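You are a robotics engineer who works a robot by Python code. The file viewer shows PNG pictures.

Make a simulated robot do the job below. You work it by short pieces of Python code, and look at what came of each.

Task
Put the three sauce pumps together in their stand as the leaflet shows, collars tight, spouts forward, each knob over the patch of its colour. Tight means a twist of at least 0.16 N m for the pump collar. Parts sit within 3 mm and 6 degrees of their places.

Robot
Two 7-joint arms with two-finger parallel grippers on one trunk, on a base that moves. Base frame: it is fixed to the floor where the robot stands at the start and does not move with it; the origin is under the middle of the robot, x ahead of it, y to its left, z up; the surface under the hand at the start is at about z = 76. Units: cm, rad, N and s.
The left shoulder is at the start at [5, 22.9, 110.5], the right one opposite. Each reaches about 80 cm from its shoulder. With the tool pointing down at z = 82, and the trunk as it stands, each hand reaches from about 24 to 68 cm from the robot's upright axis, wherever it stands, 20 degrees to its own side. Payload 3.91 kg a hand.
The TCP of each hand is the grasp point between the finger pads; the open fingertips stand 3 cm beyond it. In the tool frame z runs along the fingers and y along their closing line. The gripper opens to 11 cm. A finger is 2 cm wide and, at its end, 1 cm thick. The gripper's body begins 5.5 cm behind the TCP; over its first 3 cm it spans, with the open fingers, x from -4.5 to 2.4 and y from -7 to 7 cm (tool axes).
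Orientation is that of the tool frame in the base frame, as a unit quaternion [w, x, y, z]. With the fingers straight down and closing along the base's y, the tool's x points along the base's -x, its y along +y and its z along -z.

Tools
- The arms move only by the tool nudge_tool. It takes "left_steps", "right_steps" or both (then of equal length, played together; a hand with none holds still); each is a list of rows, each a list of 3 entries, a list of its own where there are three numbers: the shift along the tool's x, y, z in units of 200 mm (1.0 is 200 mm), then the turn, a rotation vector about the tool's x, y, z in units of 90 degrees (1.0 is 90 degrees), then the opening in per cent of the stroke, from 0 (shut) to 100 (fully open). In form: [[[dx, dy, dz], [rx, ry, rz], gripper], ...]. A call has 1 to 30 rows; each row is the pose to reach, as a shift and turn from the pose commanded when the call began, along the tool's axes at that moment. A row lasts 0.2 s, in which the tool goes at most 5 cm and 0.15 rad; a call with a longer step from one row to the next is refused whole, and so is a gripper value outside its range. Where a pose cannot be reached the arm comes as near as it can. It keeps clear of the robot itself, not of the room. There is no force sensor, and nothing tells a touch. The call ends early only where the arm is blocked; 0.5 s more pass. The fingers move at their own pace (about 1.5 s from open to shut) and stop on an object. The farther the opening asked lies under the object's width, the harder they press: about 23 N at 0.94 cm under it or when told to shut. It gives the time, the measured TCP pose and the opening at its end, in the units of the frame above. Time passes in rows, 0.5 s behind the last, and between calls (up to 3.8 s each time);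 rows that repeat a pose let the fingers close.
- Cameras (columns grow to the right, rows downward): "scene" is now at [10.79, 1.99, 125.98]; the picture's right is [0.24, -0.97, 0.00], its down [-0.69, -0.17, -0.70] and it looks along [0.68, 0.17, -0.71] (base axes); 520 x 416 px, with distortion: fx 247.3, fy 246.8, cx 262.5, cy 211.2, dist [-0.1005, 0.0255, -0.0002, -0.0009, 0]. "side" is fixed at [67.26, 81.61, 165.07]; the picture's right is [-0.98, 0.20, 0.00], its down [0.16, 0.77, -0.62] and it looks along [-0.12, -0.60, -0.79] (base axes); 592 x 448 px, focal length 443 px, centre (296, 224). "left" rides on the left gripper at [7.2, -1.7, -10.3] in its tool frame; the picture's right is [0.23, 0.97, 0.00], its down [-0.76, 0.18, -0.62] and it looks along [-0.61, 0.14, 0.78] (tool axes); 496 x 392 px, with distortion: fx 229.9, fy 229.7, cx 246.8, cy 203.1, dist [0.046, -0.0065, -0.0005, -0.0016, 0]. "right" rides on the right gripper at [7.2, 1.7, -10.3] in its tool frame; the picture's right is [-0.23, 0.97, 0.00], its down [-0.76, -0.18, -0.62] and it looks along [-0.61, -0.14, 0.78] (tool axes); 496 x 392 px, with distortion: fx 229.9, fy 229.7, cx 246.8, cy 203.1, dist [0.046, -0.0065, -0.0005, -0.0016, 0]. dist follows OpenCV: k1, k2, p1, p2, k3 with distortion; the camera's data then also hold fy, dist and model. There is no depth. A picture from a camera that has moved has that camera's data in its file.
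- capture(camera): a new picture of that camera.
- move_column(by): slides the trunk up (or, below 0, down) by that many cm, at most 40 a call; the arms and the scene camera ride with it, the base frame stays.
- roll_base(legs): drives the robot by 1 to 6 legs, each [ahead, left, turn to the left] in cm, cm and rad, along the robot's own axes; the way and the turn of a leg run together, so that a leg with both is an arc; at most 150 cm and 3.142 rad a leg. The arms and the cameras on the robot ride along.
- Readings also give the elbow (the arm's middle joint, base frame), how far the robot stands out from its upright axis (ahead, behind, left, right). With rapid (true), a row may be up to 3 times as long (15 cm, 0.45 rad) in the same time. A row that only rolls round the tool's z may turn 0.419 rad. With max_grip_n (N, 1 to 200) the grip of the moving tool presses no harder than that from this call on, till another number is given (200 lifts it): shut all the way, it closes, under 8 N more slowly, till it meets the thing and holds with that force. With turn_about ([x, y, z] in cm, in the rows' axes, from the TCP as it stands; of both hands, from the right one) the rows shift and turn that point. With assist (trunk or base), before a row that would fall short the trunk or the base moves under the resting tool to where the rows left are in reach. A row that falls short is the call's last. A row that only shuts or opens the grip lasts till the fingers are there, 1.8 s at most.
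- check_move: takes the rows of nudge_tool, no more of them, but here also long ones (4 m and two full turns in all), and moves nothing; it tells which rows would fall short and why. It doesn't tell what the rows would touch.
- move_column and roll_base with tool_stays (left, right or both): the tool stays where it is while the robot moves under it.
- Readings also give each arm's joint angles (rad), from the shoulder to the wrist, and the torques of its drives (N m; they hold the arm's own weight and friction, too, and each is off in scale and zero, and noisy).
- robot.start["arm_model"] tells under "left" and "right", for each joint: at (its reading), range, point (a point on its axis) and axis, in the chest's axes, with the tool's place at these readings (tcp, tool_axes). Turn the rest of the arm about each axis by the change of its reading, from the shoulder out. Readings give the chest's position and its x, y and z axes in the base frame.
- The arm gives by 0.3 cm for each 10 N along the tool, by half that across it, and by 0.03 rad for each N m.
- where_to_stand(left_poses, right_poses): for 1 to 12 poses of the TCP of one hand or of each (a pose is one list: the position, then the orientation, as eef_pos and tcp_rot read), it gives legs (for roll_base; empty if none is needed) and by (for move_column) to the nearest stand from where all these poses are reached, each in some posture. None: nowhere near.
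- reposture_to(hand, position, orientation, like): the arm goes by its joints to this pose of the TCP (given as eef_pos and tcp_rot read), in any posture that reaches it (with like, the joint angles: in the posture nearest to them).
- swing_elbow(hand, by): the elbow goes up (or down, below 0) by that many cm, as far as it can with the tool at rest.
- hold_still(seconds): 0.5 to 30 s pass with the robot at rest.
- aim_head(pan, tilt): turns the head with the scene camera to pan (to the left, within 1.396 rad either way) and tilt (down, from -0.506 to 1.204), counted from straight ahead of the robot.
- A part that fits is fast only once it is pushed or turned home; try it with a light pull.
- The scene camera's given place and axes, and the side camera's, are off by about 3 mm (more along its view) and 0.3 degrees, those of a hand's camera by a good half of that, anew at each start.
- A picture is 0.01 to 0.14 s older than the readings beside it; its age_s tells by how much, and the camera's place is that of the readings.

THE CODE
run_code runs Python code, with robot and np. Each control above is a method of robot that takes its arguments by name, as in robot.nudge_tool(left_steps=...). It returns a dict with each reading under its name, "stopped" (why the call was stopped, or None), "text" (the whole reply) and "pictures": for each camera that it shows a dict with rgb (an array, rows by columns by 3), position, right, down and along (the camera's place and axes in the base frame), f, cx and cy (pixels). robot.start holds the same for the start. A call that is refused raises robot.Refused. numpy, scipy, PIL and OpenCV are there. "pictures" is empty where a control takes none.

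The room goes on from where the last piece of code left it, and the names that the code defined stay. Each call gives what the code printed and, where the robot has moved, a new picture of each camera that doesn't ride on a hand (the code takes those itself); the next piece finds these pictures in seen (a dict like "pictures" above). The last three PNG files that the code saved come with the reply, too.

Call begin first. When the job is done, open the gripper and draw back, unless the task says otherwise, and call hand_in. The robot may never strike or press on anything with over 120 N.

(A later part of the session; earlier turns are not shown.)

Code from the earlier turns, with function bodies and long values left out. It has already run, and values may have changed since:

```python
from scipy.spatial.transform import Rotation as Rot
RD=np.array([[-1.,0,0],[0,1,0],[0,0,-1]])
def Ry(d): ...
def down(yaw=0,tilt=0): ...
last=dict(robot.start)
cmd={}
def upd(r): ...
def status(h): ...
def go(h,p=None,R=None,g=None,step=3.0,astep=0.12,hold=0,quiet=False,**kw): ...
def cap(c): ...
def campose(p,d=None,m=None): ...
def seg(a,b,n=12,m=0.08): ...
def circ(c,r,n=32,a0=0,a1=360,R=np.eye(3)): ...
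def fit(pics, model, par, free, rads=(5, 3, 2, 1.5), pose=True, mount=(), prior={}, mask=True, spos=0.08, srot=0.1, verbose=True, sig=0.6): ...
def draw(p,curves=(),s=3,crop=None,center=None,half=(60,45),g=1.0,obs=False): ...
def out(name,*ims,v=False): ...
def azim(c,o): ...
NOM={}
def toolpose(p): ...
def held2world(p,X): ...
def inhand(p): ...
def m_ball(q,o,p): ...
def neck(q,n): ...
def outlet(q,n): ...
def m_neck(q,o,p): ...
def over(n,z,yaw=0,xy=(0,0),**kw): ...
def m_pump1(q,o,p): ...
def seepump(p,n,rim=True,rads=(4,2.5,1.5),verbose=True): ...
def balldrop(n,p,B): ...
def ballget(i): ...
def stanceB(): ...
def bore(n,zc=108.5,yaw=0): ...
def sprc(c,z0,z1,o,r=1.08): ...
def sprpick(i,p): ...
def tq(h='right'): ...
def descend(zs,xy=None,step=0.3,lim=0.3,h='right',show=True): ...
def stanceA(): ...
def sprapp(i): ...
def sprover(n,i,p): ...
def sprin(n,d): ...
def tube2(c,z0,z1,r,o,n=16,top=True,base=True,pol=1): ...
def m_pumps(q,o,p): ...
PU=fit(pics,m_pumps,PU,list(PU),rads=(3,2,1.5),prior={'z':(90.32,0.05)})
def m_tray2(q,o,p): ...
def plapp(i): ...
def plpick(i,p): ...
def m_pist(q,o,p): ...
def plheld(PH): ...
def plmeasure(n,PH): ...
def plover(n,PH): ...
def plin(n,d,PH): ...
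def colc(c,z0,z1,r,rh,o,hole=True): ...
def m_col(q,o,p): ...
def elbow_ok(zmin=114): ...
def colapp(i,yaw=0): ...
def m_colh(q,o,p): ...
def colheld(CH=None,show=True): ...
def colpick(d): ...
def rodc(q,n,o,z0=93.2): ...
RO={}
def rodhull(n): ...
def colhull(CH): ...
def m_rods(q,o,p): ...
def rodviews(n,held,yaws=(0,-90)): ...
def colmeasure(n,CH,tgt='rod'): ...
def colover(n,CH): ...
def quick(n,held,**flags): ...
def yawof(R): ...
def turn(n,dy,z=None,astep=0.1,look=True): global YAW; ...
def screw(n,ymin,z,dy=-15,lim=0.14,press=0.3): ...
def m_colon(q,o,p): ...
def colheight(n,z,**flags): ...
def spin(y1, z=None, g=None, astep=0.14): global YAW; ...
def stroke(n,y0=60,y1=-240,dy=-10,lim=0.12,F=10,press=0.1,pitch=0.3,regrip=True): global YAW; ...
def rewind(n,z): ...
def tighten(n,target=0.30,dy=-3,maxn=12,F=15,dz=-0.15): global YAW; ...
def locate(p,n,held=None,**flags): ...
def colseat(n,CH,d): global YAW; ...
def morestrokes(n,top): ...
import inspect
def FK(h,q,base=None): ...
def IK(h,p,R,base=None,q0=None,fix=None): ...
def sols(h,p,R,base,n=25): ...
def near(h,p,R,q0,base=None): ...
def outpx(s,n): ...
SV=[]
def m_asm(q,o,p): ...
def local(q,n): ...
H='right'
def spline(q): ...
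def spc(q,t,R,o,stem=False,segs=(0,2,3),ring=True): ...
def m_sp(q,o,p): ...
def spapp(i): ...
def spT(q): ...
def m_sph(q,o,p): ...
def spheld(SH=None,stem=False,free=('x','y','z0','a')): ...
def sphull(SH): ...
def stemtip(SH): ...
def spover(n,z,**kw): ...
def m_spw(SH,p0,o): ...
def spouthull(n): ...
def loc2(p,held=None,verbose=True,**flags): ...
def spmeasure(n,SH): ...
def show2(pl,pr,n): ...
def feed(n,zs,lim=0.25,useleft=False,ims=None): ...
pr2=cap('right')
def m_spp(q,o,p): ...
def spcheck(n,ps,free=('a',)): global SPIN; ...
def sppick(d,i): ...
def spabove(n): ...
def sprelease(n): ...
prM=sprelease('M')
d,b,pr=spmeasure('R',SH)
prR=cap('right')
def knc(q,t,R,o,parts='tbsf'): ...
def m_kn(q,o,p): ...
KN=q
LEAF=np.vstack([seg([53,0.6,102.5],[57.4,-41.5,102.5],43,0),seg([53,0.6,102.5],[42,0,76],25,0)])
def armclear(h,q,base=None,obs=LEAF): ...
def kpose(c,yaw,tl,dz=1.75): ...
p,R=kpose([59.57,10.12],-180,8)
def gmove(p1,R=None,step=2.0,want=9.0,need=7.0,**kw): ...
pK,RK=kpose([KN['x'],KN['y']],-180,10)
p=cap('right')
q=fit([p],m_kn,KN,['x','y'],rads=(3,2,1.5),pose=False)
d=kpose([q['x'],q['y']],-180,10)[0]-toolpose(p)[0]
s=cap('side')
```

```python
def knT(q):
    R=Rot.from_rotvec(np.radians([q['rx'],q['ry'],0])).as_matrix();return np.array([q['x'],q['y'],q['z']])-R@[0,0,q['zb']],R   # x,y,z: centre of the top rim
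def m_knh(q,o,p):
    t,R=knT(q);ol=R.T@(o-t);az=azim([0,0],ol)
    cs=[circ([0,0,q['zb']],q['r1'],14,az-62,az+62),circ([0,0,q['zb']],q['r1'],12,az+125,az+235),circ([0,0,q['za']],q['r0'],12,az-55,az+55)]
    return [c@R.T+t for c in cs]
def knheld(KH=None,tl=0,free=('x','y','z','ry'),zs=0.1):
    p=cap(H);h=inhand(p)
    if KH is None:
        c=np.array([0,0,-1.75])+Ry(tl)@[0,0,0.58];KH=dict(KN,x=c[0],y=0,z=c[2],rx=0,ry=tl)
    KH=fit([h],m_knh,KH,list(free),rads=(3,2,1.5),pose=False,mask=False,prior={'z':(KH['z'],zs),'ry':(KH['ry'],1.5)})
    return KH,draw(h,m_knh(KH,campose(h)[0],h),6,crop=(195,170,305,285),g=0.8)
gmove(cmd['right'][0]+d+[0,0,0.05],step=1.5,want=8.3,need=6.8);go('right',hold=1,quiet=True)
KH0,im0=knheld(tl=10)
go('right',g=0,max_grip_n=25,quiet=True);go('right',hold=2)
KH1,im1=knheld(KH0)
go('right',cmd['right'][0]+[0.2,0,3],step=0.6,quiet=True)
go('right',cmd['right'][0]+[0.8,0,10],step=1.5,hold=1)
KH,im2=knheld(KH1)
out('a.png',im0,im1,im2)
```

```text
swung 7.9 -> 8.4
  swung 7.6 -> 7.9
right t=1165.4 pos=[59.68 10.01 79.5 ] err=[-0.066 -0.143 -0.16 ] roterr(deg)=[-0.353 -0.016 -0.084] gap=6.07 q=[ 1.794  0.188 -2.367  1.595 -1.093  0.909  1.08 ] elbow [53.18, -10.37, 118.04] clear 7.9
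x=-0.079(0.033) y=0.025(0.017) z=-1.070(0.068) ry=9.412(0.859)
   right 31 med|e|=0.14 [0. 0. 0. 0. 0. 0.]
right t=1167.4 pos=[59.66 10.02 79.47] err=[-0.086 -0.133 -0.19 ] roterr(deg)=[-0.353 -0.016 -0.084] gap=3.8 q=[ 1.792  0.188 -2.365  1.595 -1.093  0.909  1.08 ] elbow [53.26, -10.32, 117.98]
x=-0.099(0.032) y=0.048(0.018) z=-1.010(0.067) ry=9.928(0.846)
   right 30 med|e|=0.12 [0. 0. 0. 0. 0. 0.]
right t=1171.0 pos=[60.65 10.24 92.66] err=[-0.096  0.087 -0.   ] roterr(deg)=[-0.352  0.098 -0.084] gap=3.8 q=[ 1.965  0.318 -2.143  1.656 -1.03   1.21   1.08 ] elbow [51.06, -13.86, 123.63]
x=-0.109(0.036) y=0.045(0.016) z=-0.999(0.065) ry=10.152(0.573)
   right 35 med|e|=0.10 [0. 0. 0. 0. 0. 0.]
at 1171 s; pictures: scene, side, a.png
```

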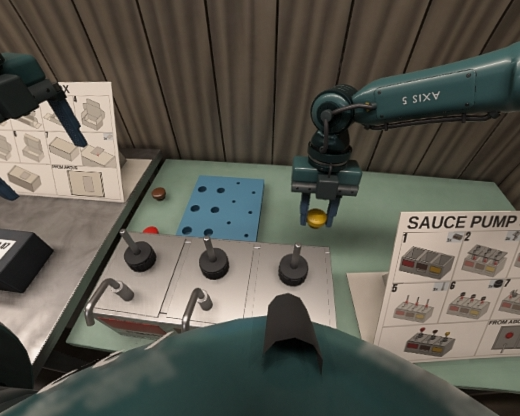

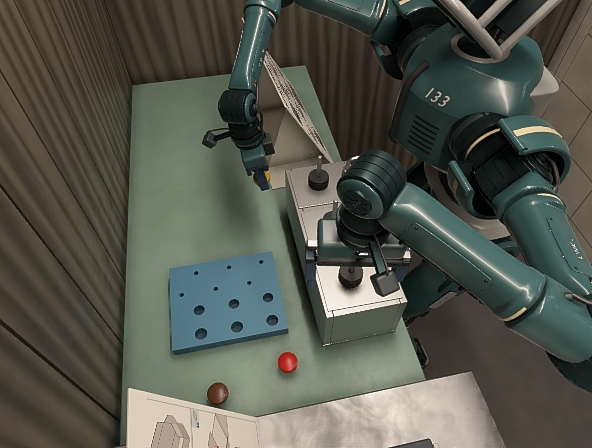

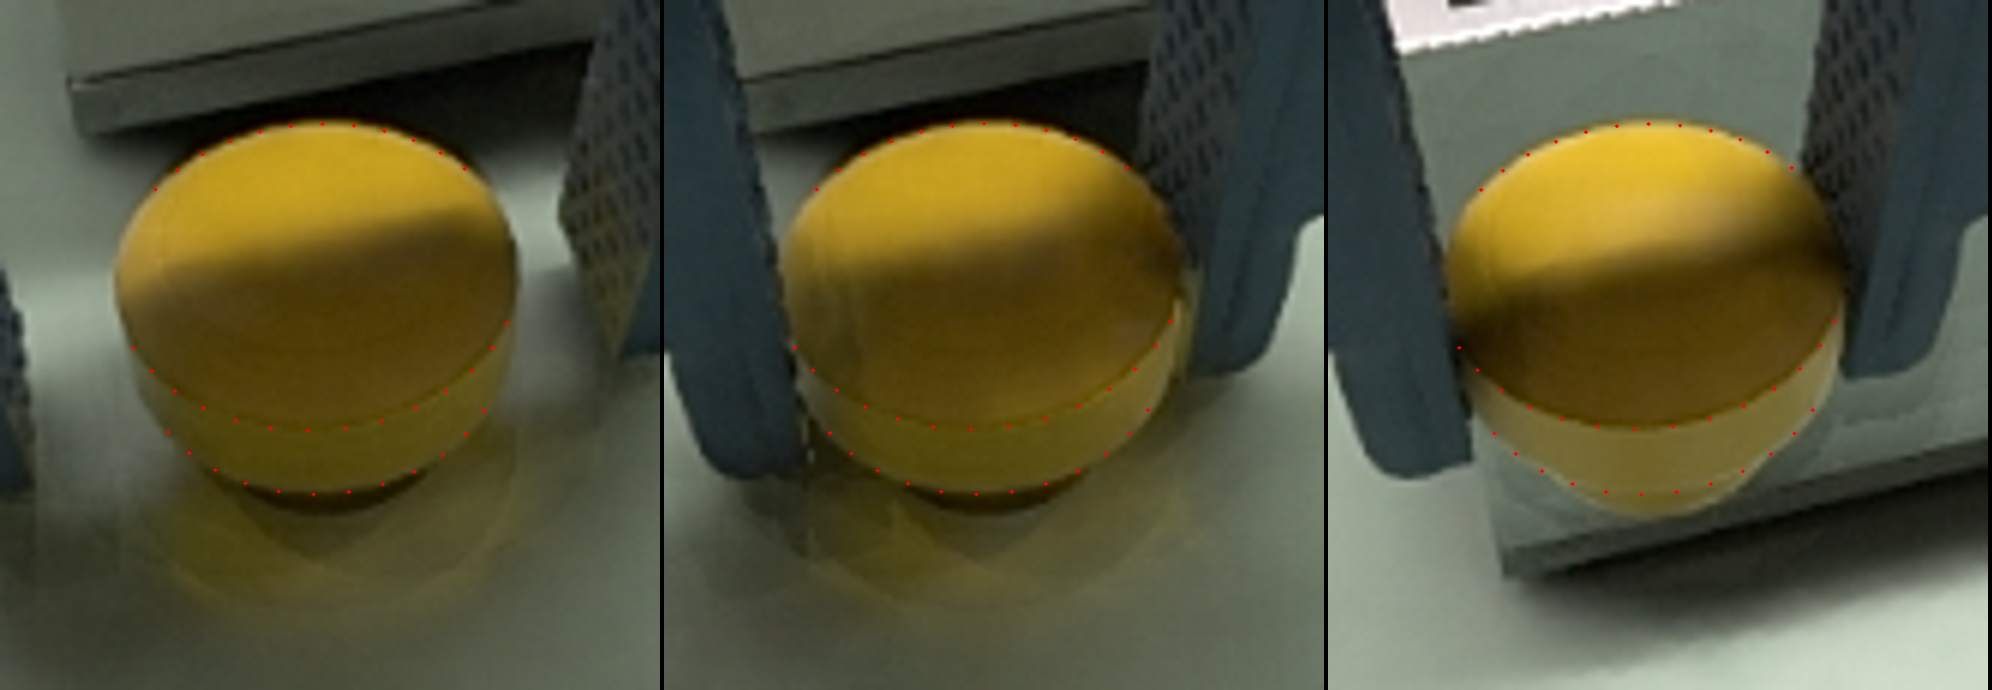

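```python
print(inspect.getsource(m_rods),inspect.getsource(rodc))
for n,ps in(('R',[prR,pr]),('M',[prM,SV[1]]),('L',[pr2,SV[1]])):
    for p in ps:
        p.pop('mask',None);p.pop('pumps',None);loc2(p,noout='',verbose=False);p.pop('mask',None);p['rods']=n
    q=fit(ps,m_rods,RO,['rx'+n,'ry'+n,'rz'+n],rads=(4,3,2,1.5),pose=False,prior={'rz'+n:(99.25,0.1)});RO.update(q)
    print(n,'rod-neck',RO['rx'+n]-PU['x'+n],RO['ry'+n]-PU['y'+n])
    out({'R':'a','M':'b','L':'c'}[n]+'.png',*[draw(p,m_rods(RO,campose(p)[0],p),8,center=[PU['x'+n],PU['y'+n],98],half=(35,35),g=0.8) for p in ps])
go('left',[44,68,110],down(200,0),quiet=True)
go('left',[42,68,110],down(90,0))
```

```text
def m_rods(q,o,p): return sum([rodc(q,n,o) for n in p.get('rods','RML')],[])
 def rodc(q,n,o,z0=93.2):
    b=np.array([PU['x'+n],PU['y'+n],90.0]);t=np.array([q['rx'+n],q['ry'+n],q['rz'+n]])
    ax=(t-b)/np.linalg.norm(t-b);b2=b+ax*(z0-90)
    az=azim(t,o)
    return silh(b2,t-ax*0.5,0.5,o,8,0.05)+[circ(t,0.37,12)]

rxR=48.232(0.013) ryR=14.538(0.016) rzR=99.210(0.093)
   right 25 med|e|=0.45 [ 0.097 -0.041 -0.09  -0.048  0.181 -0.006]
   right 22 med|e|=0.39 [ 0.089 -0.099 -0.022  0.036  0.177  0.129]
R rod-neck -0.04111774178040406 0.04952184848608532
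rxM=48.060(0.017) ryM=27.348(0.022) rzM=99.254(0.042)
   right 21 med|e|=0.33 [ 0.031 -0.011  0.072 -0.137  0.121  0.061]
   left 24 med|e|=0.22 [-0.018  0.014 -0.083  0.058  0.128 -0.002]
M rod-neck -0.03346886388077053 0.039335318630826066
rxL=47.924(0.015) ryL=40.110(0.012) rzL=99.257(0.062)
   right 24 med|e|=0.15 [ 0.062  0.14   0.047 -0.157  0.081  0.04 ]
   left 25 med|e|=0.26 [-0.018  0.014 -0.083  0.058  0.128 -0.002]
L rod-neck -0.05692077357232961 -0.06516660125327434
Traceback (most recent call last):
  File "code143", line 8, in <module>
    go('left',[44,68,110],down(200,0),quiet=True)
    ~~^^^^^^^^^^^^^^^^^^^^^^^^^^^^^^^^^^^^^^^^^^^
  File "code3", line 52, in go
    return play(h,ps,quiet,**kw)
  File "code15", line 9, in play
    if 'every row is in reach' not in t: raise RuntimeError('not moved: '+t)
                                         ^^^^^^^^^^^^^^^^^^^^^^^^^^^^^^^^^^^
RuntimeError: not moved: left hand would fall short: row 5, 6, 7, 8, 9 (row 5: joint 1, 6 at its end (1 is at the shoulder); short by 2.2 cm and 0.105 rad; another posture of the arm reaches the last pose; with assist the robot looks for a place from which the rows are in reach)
at 1171 s; pictures: scene, side, a.png, b.png, c.png
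```

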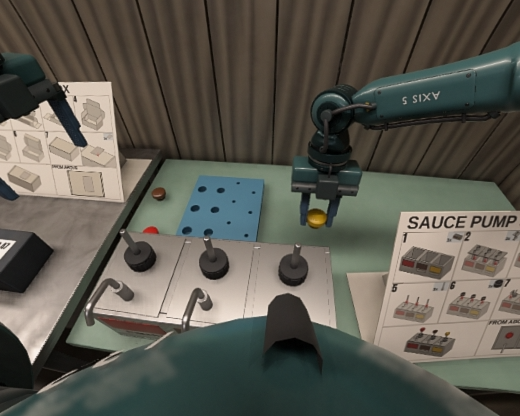

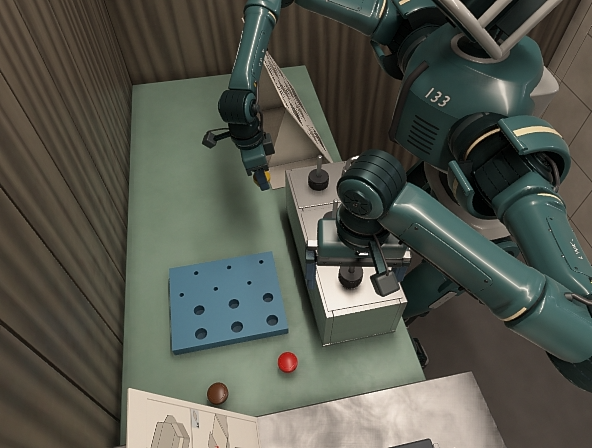

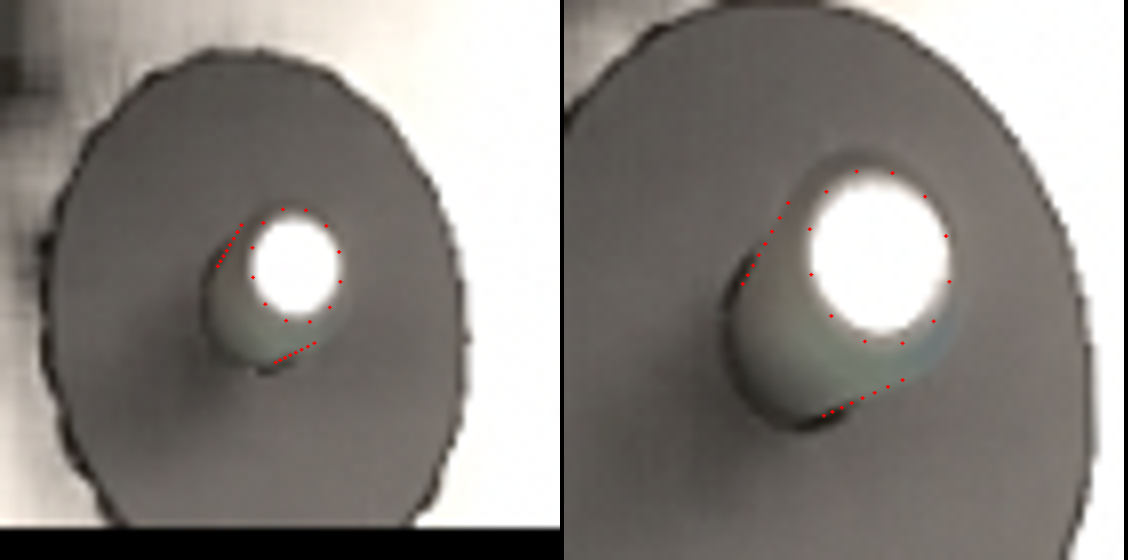

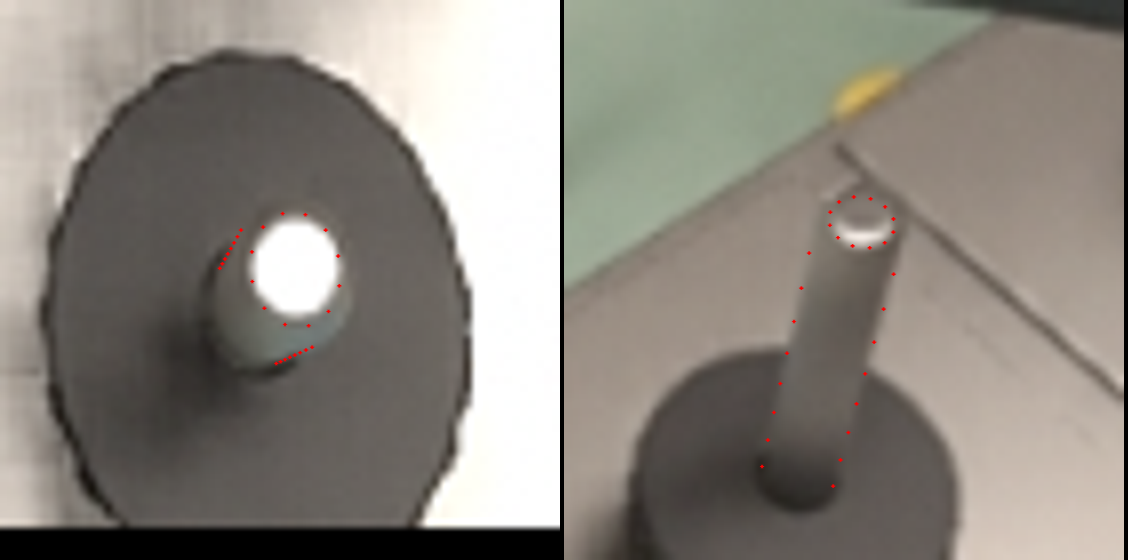

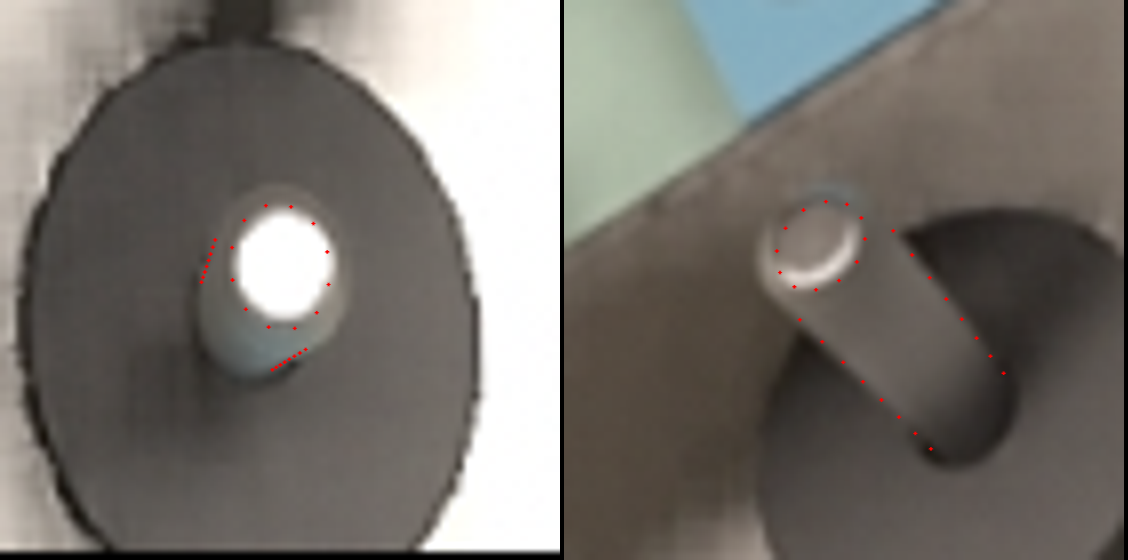

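```python
R=down(262,40);go('left',np.array([56,48,110])-R@NOM['left'][0],R,hold=1)
def knhull(KH):
    t,R=knT(KH);return np.vstack([circ([0,0,z],r,14) for z,r in((0,1.35),(1.4,2.02),(2.55,2.02),(3.1,1.2))])@R.T+t
def knover(n,z,R,**kw):
    f=R@RD.T@knT(KH)[0]
    go(H,[RO['rx'+n]-f[0],RO['ry'+n]-f[1],z-f[2]],R,**kw)
def knmeasure(n,verbose=True):
    p=cap(H);loc2(p,knhull(KH),verbose=verbose);b=held2world(p,knT(KH)[0])
    d=np.array([RO['rx'+n],RO['ry'+n]])-b[:2]
    if verbose: print('foot',b,'d',d)
    return d,b,p
def m_knw(p0,o):
    t,R=toolpose(p0);ts,Rs=knT(KH);M=R@RD.T
    return knc(KH,M@ts+t,M@Rs,o)
go('right',cmd['right'][0]*[1,1,0]+[0,0,107],quiet=True)
knover('R',103,RK,quiet=True);knover('R',101,RK,step=1,hold=1)
d,b,pr=knmeasure('R');assert np.abs(d).max()<0.5
go('right',cmd['right'][0]+[*d,99.8-b[2]],step=0.5,hold=1)
d,b,pr=knmeasure('R')
pl=cap('left');loc2(pl)
def rodtop(n): return np.array([RO['rx'+n],RO['ry'+n],99.25])
out('a.png',draw(pl,[],12,center=rodtop('R'),half=(26,36),g=0.7),draw(pl,m_knw(pr,campose(pl)[0])+rodc(RO,'R',campose(pl)[0]),12,center=rodtop('R'),half=(26,36),g=0.7))
out('b.png',draw(pr,m_asm(PU,campose(pr)[0],pr)+rodc(RO,'R',campose(pr)[0]),3,g=0.7),draw(pl,m_asm(PU,campose(pl)[0],pl),3,g=0.7),v=True)
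```

```text
left t=1172.6 pos=[ 55.92  35.8  106.73] err=[-0.074  0.055 -0.008] roterr(deg)=[-0.213 -0.05  -0.001] gap=10.96 q=[ 1.906  1.189 -1.693  1.988 -0.819  1.264  2.178] elbow [35.26, 68.14, 117.22]
right t=1176.4 pos=[ 48.32  14.7  104.5 ] err=[ 0.028  0.117 -0.034] roterr(deg)=[-0.352  0.098 -0.084] gap=3.8 q=[ 2.274  0.312 -1.93   1.983 -0.794  1.274  1.393] elbow [46.25, -13.67, 131.95]
  located: n=141 med=0.31 d= [ 0.058 -0.194 -0.114 -0.035  0.203 -0.004] true-cmd [ 0.078 -0.028 -0.154] rot [-0.233  0.161 -0.136]
foot [ 48.3    14.496 100.847] d [-0.068  0.042]
right t=1177.2 pos=[ 48.33  14.77 103.41] err=[ 0.106  0.145 -0.077] roterr(deg)=[-0.353 -0.016 -0.084] gap=3.8 q=[ 2.258  0.305 -1.944  1.993 -0.815  1.25   1.4  ] elbow [46.67, -13.42, 131.39]
  located: n=144 med=0.34 d= [ 0.109 -0.144 -0.197  0.044  0.196  0.038] true-cmd [ 0.157 -0.065 -0.155] rot [-0.25   0.203 -0.085]
foot [48.309 14.5   99.799] d [-0.077  0.038]
  located: n=102 med=0.24 d= [-0.013  0.091 -0.039 -0.04   0.13   0.097] true-cmd [-0.077  0.201 -0.14 ] rot [-0.224  0.006  0.095]
at 1177 s; pictures: scene, side, a.png, b.png
```

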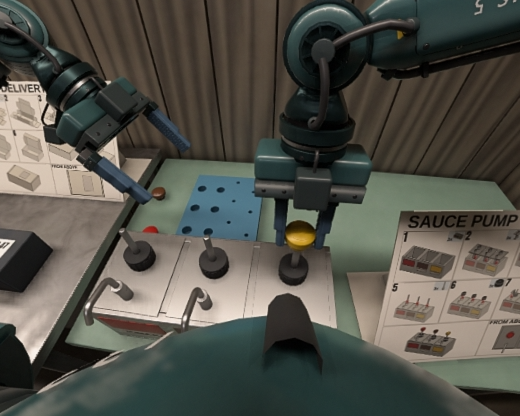

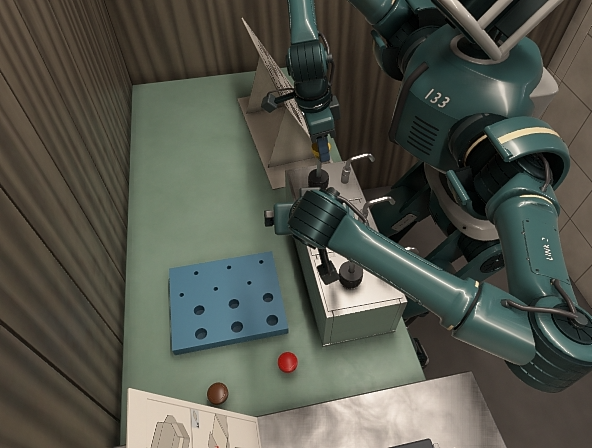

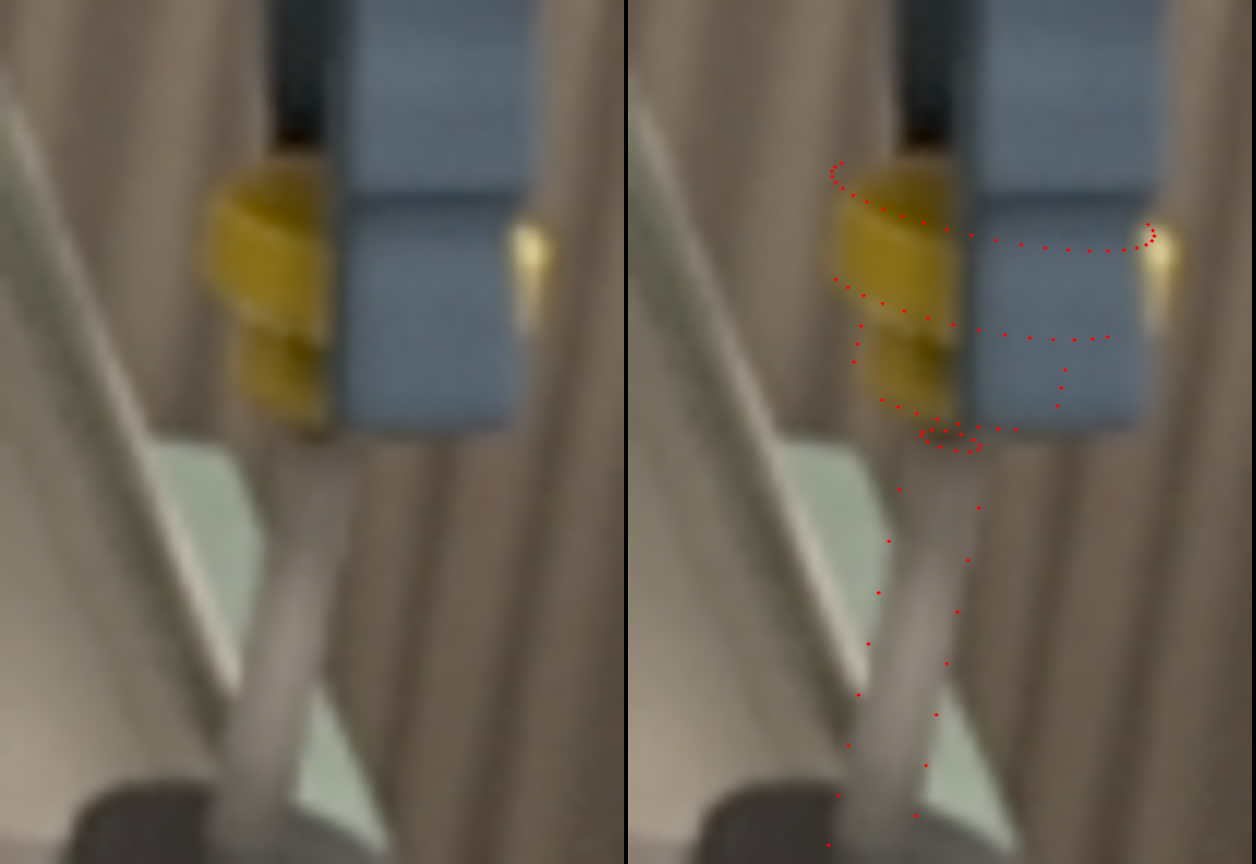

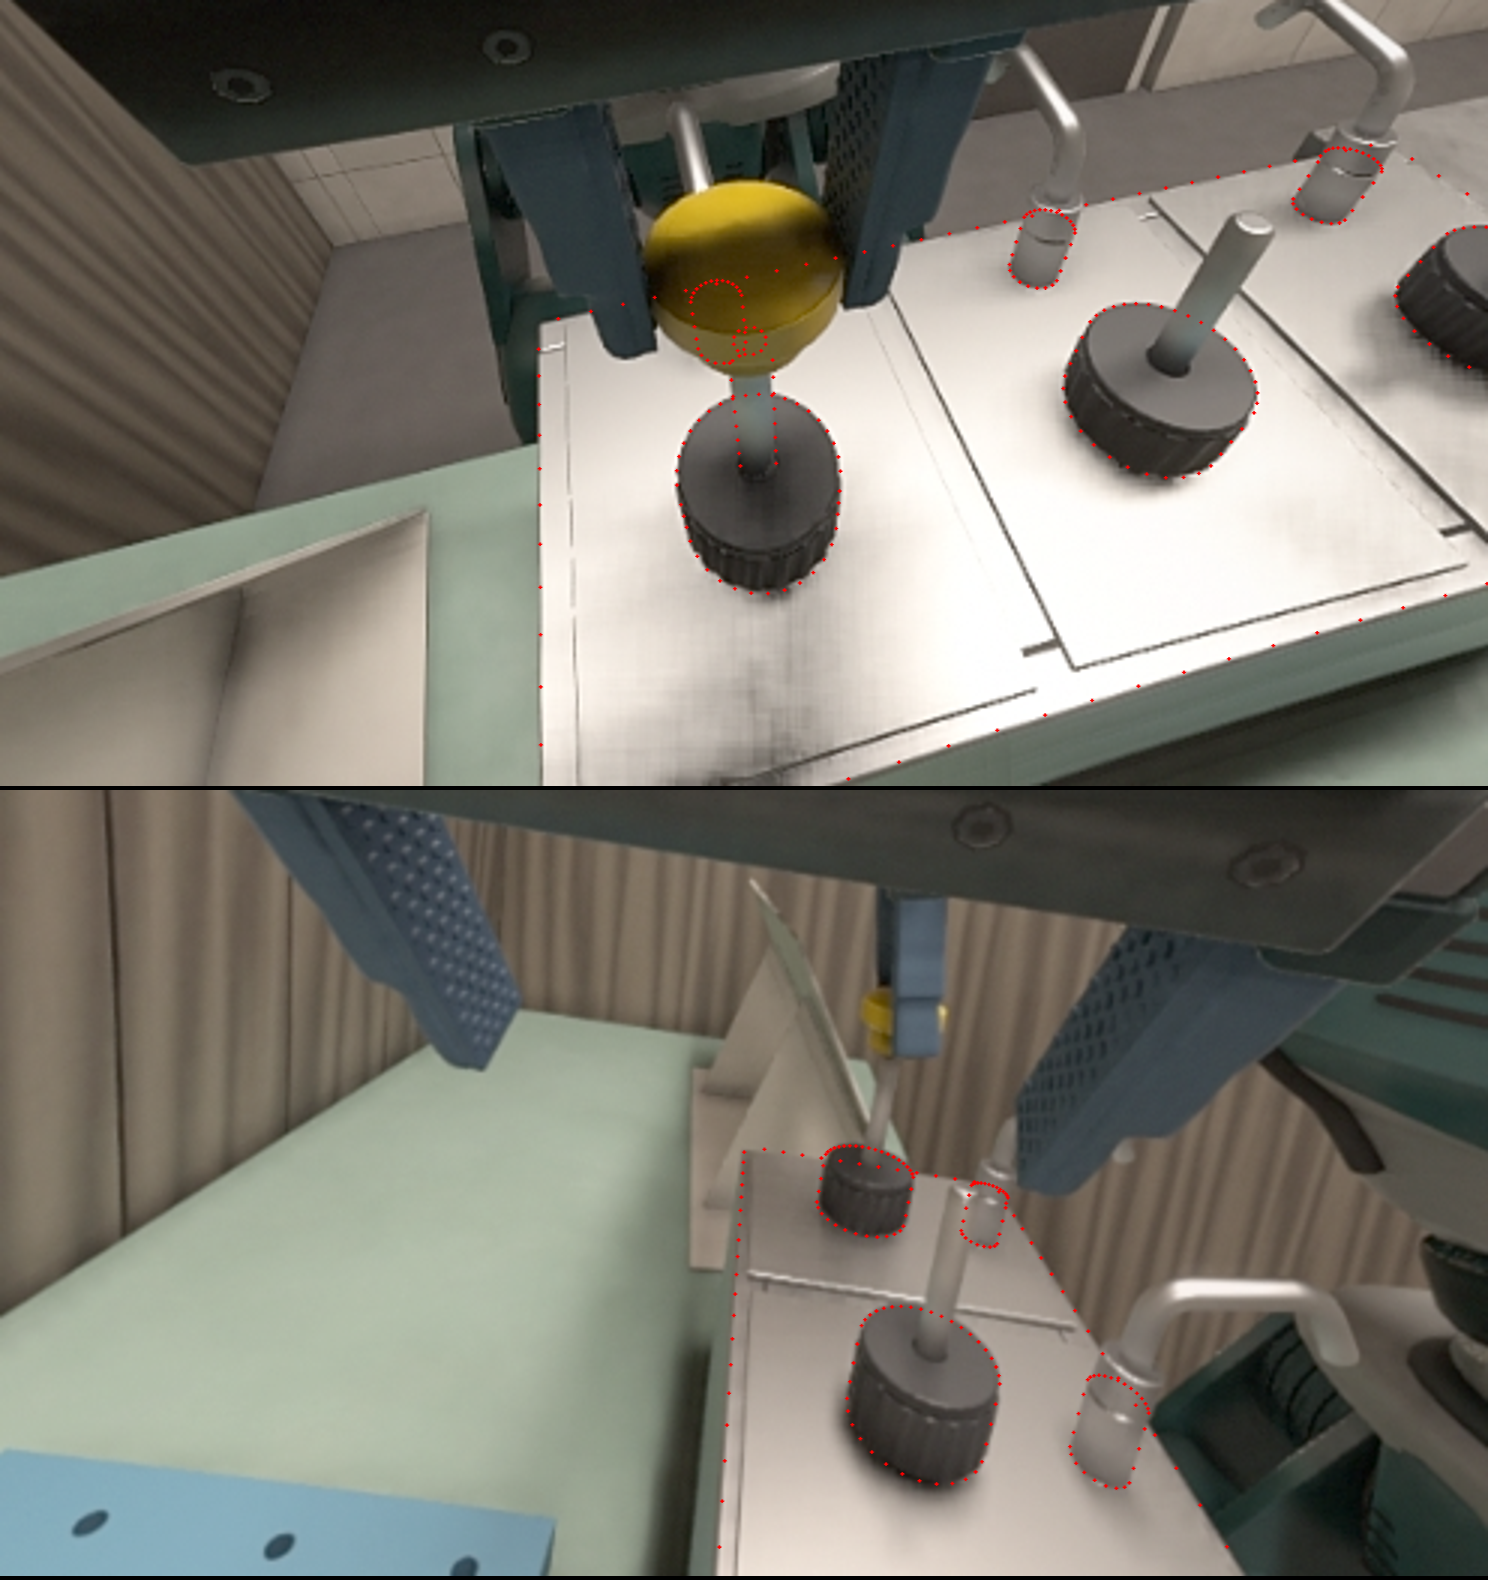

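```python
go('right',cmd['right'][0]+[0.0,0.03,0],hold=1,quiet=True)
def knfeed(n,dzs,lim=0.3,other=None,ims=None):
    t0=tq(H);e0=None;log=[]
    for dz in dzs:
        if dz: go(H,cmd[H][0]+[0,0,dz],step=0.25,hold=1,quiet=True)
        d,b,p=knmeasure(n,False);e=toolpose(p)[0]-cmd[H][0]
        if e0 is None: e0=e
        print('cmd %.2f'%cmd[H][0][2],'foot',np.round(b,2),'dev',np.round(e-e0,2),'dtq',tq(H)-t0,'gap',last[H+'_finger_gap'])
        if other:
            pl=cap(other);ims.append(draw(pl,[],7,center=rodtop(n)-[0,0,2],half=(26,40),g=0.7))
        if e[2]-e0[2]>lim: print('resistance');break
    return p
ims=[]
p=knfeed('R',[0,-0.3,-0.3,-0.25,-0.25,-0.3,-0.3,-0.3,-0.3,-0.3],lim=0.22,other='left',ims=ims)
out('a.png',*ims[-5:]);K2,im=knheld(KH);out('b.png',im)
```

```text
cmd 103.49 foot [48.3  14.5  99.81] dev [0. 0. 0.] dtq [0. 0. 0. 0. 0. 0. 0.] gap 3.8
cmd 103.19 foot [48.3  14.49 99.54] dev [-0.   -0.01  0.03] dtq [-0.44 -0.47 -0.07  0.02 -0.06 -0.02  0.02] gap 3.8
cmd 102.89 foot [48.31 14.49 99.24] dev [ 0.   -0.01  0.03] dtq [-0.37 -0.48 -0.21  0.01 -0.06 -0.04  0.  ] gap 3.8
cmd 102.64 foot [48.29 14.5  98.98] dev [-0.02 -0.    0.03] dtq [-0.2  -0.53 -0.08 -0.02 -0.03 -0.01  0.01] gap 3.8
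cmd 102.39 foot [48.28 14.5  98.7 ] dev [-0.03 -0.   -0.  ] dtq [-0.07 -0.48  0.05  0.12 -0.03 -0.01 -0.01] gap 3.8
cmd 102.09 foot [48.29 14.48 98.37] dev [-0.01 -0.03 -0.04] dtq [-0.15 -0.53  0.07  0.18 -0.02 -0.03  0.  ] gap 3.8
cmd 101.79 foot [48.33 14.47 98.26] dev [ 0.02 -0.04  0.16] dtq [-1.78 -0.89 -1.2   0.3  -0.08 -0.11 -0.09] gap 3.8
cmd 101.49 foot [48.32 14.48 98.26] dev [-0.   -0.03  0.45] dtq [-3.05 -2.36 -2.41  1.59 -0.13 -0.32 -0.05] gap 3.8
resistance
x=-0.110(0.032) y=0.049(0.017) z=-0.987(0.060) ry=10.271(0.554)
   right 32 med|e|=0.10 [0. 0. 0. 0. 0. 0.]
at 1182 s; pictures: scene, side, a.png, b.png
```

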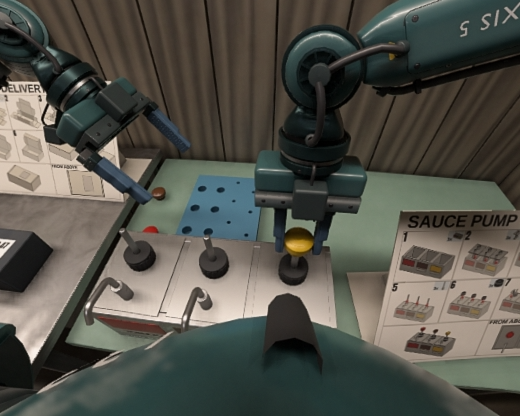

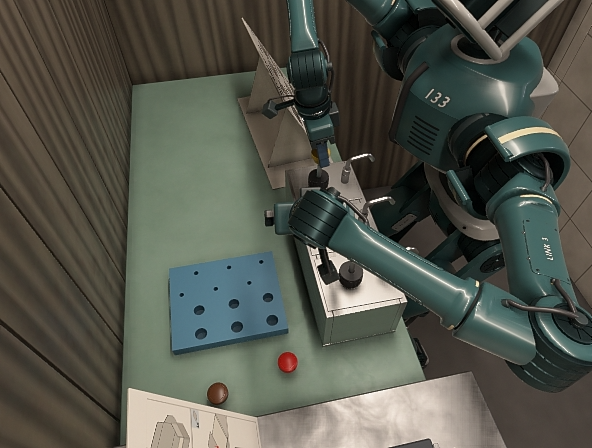

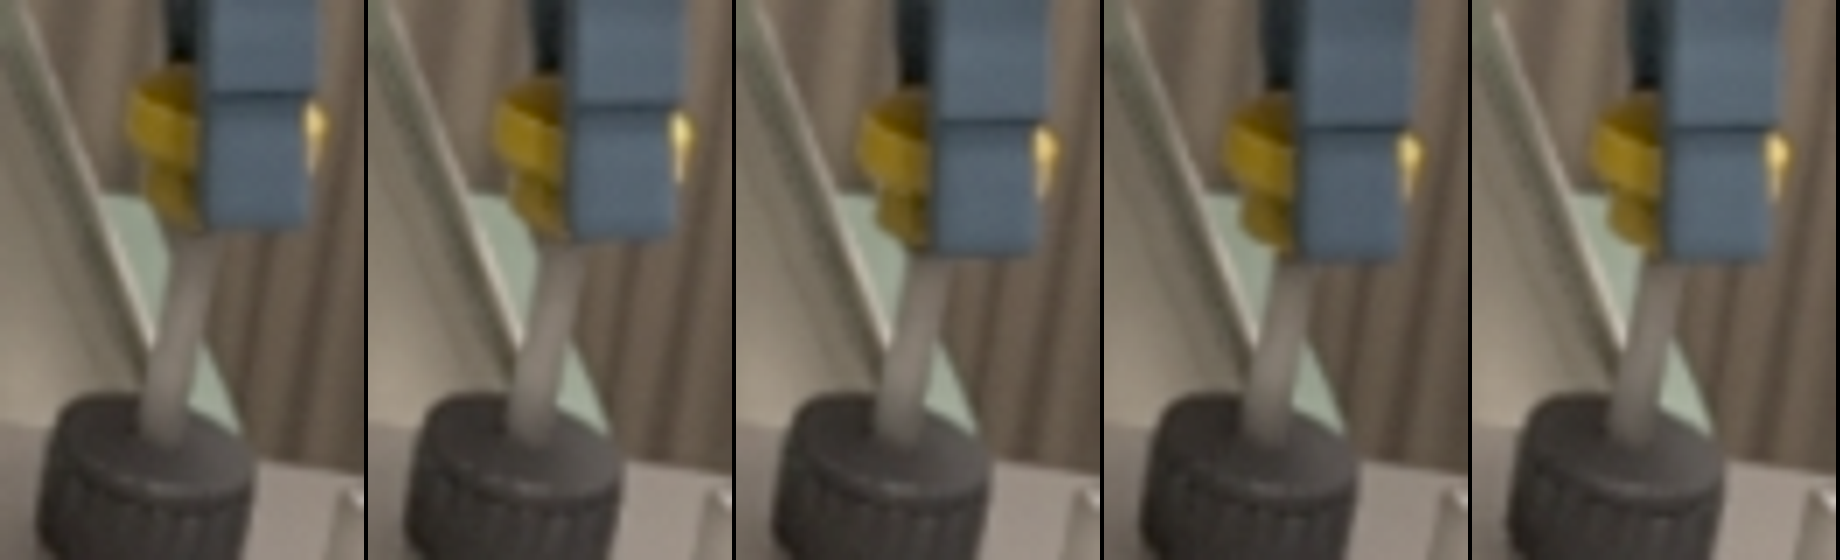

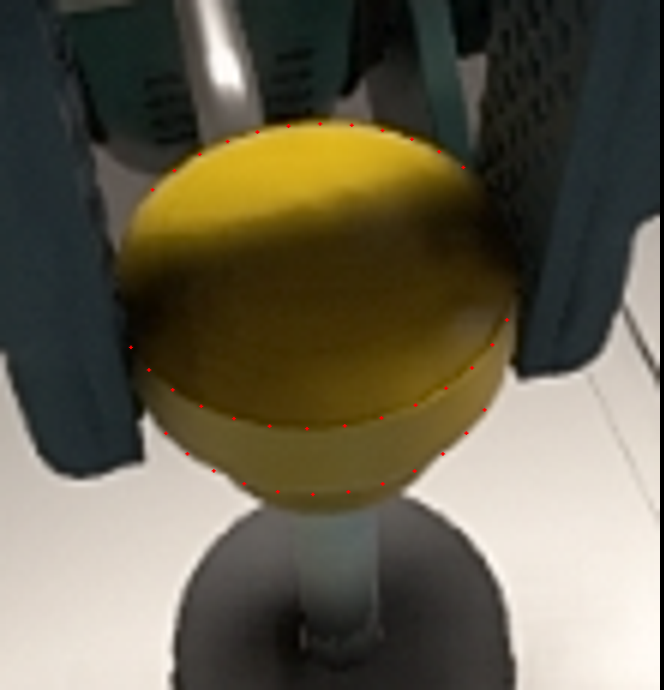

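```python
ims=[]
p=knfeed('R',[0,-0.15,-0.15,-0.15,-0.15],lim=0.7,other='left',ims=ims)
out('a.png',*ims[-5:]);K2,im=knheld(KH);out('b.png',im)
```

```text
cmd 101.49 foot [48.32 14.48 98.26] dev [0. 0. 0.] dtq [0. 0. 0. 0. 0. 0. 0.] gap 3.8
cmd 101.34 foot [48.32 14.49 98.27] dev [-0.01  0.02  0.17] dtq [-0.45 -0.38 -0.48  0.35 -0.01 -0.05 -0.01] gap 3.8
cmd 101.19 foot [48.32 14.51 98.27] dev [-0.    0.04  0.31] dtq [-2.09 -0.16 -1.37  0.84 -0.19 -0.2  -0.04] gap 3.8
cmd 101.04 foot [48.32 14.53 98.26] dev [-0.    0.05  0.45] dtq [-2.47 -1.05 -1.88  1.06 -0.3  -0.27 -0.03] gap 3.8
cmd 100.89 foot [48.35 14.57 98.12] dev [0.02 0.09 0.46] dtq [-2.34 -0.62 -2.5   1.36 -0.49 -0.18 -0.02] gap 3.81
x=-0.050(0.033) y=0.038(0.015) z=-0.890(0.060) ry=9.760(0.557)
   right 34 med|e|=0.11 [0. 0. 0. 0. 0. 0.]
at 1185 s; pictures: scene, side, a.png, b.png
```

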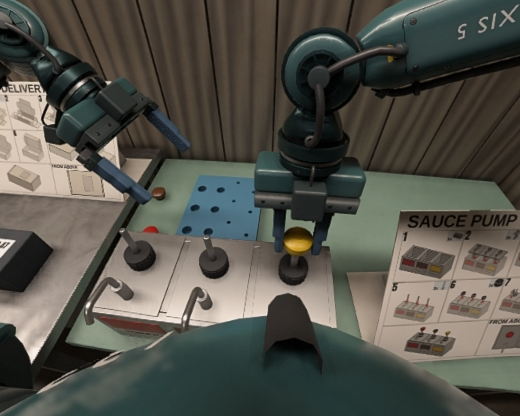

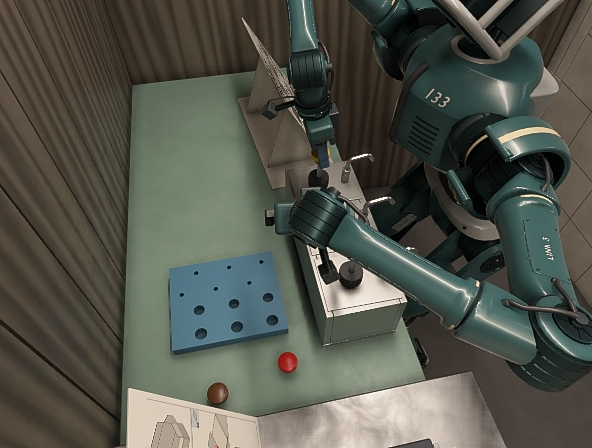

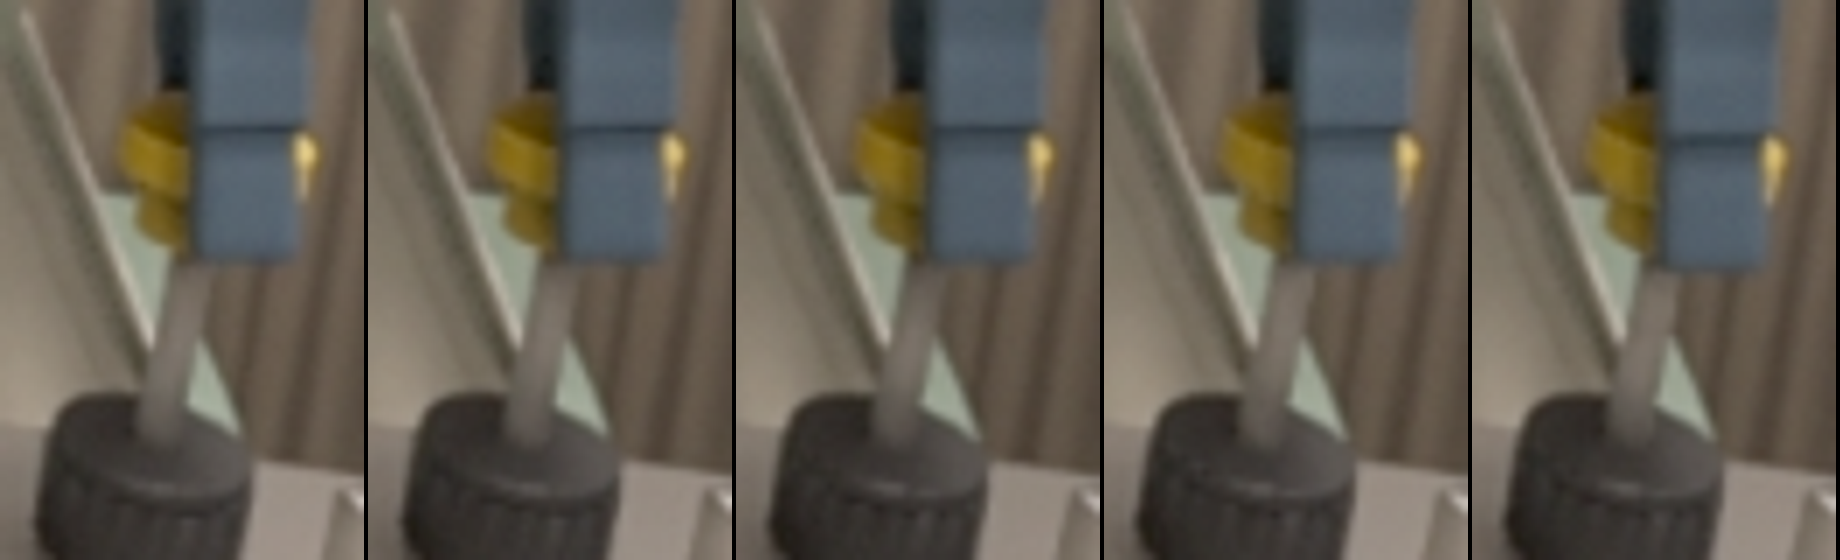

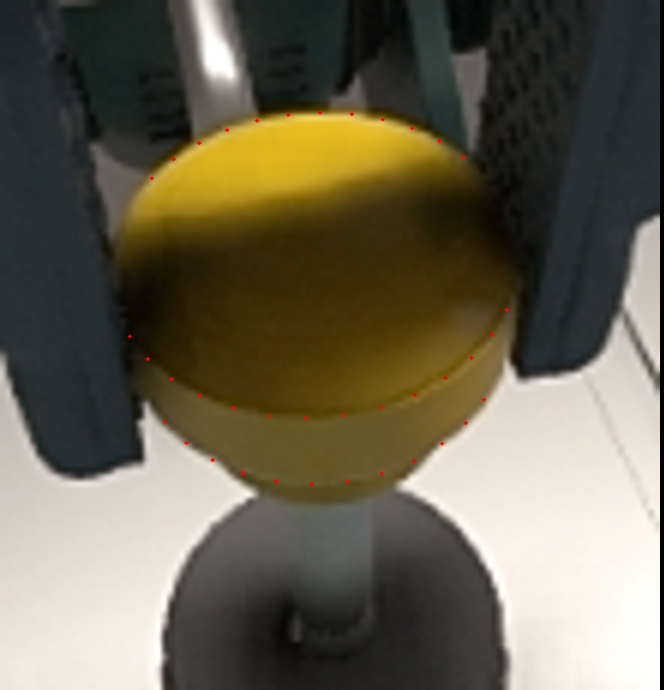

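```python
KH=K2;ims=[]
p=knfeed('R',[0.6,0.25,0.15,0.15,0.15,0.15],lim=5,other='left',ims=ims)
out('a.png',*ims[-5:]);K2,im=knheld(KH);out('b.png',im)
```

```text
cmd 101.49 foot [48.29 14.59 98.26] dev [0. 0. 0.] dtq [ 4.23  2.05  3.88 -1.72  0.73  0.41  0.06] gap 3.8
cmd 101.74 foot [48.28 14.57 98.24] dev [-0.01 -0.02 -0.27] dtq [ 5.16  2.69  4.59 -1.88  0.9   0.46  0.09] gap 3.8
cmd 101.89 foot [48.25 14.53 98.23] dev [-0.05 -0.06 -0.42] dtq [ 5.26  2.55  5.15 -2.32  1.08  0.52  0.05] gap 3.8
cmd 102.04 foot [48.28 14.53 98.41] dev [-0.01 -0.06 -0.4 ] dtq [ 6.    3.26  5.49 -2.91  1.    0.65  0.04] gap 3.8
cmd 102.19 foot [48.24 14.53 98.5 ] dev [-0.05 -0.06 -0.45] dtq [ 6.01  3.38  5.74 -2.58  1.19  0.74  0.04] gap 3.8
cmd 102.34 foot [48.22 14.54 98.7 ] dev [-0.06 -0.04 -0.41] dtq [ 5.93  3.03  5.46 -3.01  0.97  0.65  0.03] gap 3.8
x=-0.076(0.033) y=0.043(0.016) z=-0.840(0.059) ry=10.193(0.542)
   right 33 med|e|=0.11 [0. 0. 0. 0. 0. 0.]
at 1188 s; pictures: scene, side, a.png, b.png
```

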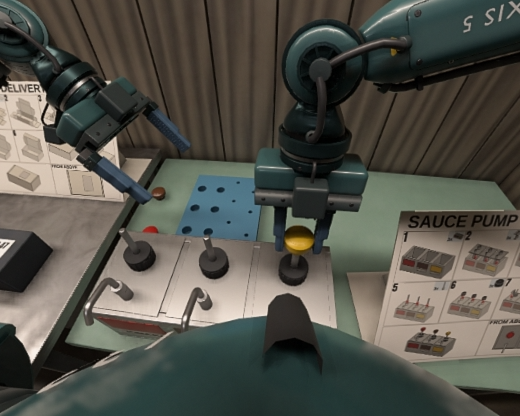

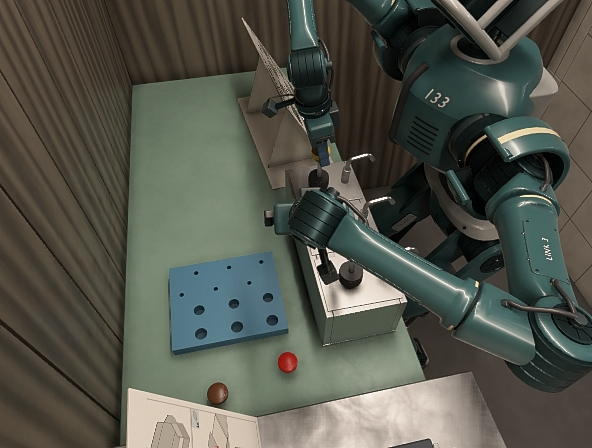

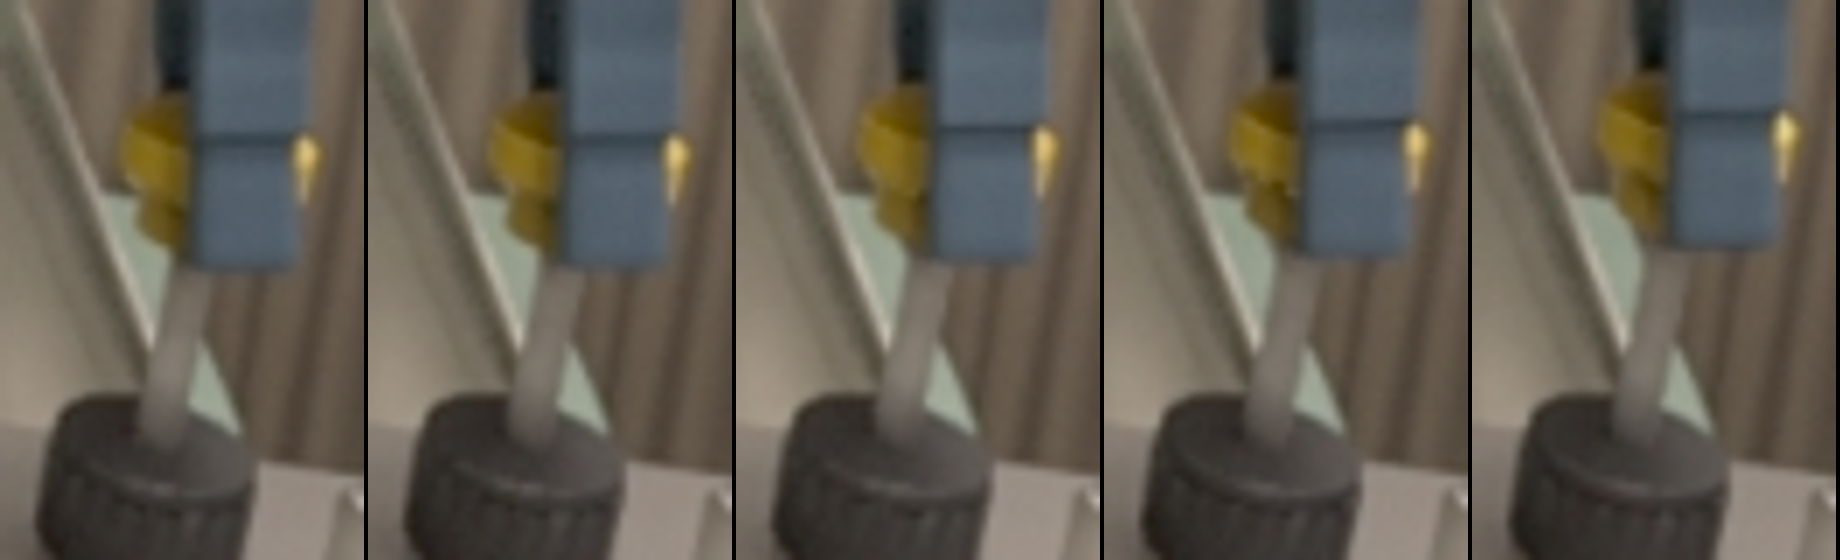

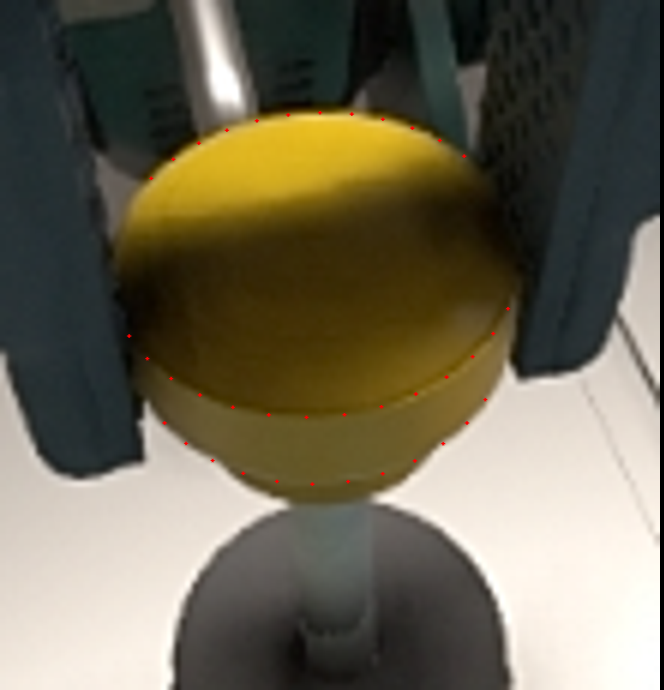

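```python
ims=[];t0=tq();e0=None
for k in range(6):
    go('right',cmd['right'][0]+[0,0,0.2],step=0.2,hold=1,quiet=True)
    d,b,p=knmeasure('R',False);e=toolpose(p)[0]-cmd['right'][0]
    print('cmd %.2f'%cmd[H][0][2],'foot',np.round(b,2),'e',np.round(e,2),'dtq',tq()-t0)
    pl=cap('left');ims.append(draw(pl,[],7,center=rodtop('R')-[0,0,2],half=(26,40),g=0.7))
    if e[2]<-0.27: print('pulls');break
out('a.png',*ims[-5:]);K2,im=knheld(KH);out('b.png',draw(p,[],5,crop=(170,160,330,350),g=0.7))
```

```text
cmd 102.54 foot [48.24 14.54 98.9 ] e [ 0.14 -0.07 -0.22] dtq [ 0.08  0.24 -0.07 -0.1  -0.17 -0.02  0.01]
cmd 102.74 foot [48.25 14.53 99.05] e [ 0.15 -0.08 -0.27] dtq [ 0.13  0.23 -0.15 -0.23 -0.23 -0.06  0.  ]
pulls
x=-0.073(0.033) y=0.042(0.016) z=-0.843(0.059) ry=10.214(0.553)
   right 32 med|e|=0.10 [0. 0. 0. 0. 0. 0.]
at 1189 s; pictures: scene, side, a.png, b.png
```

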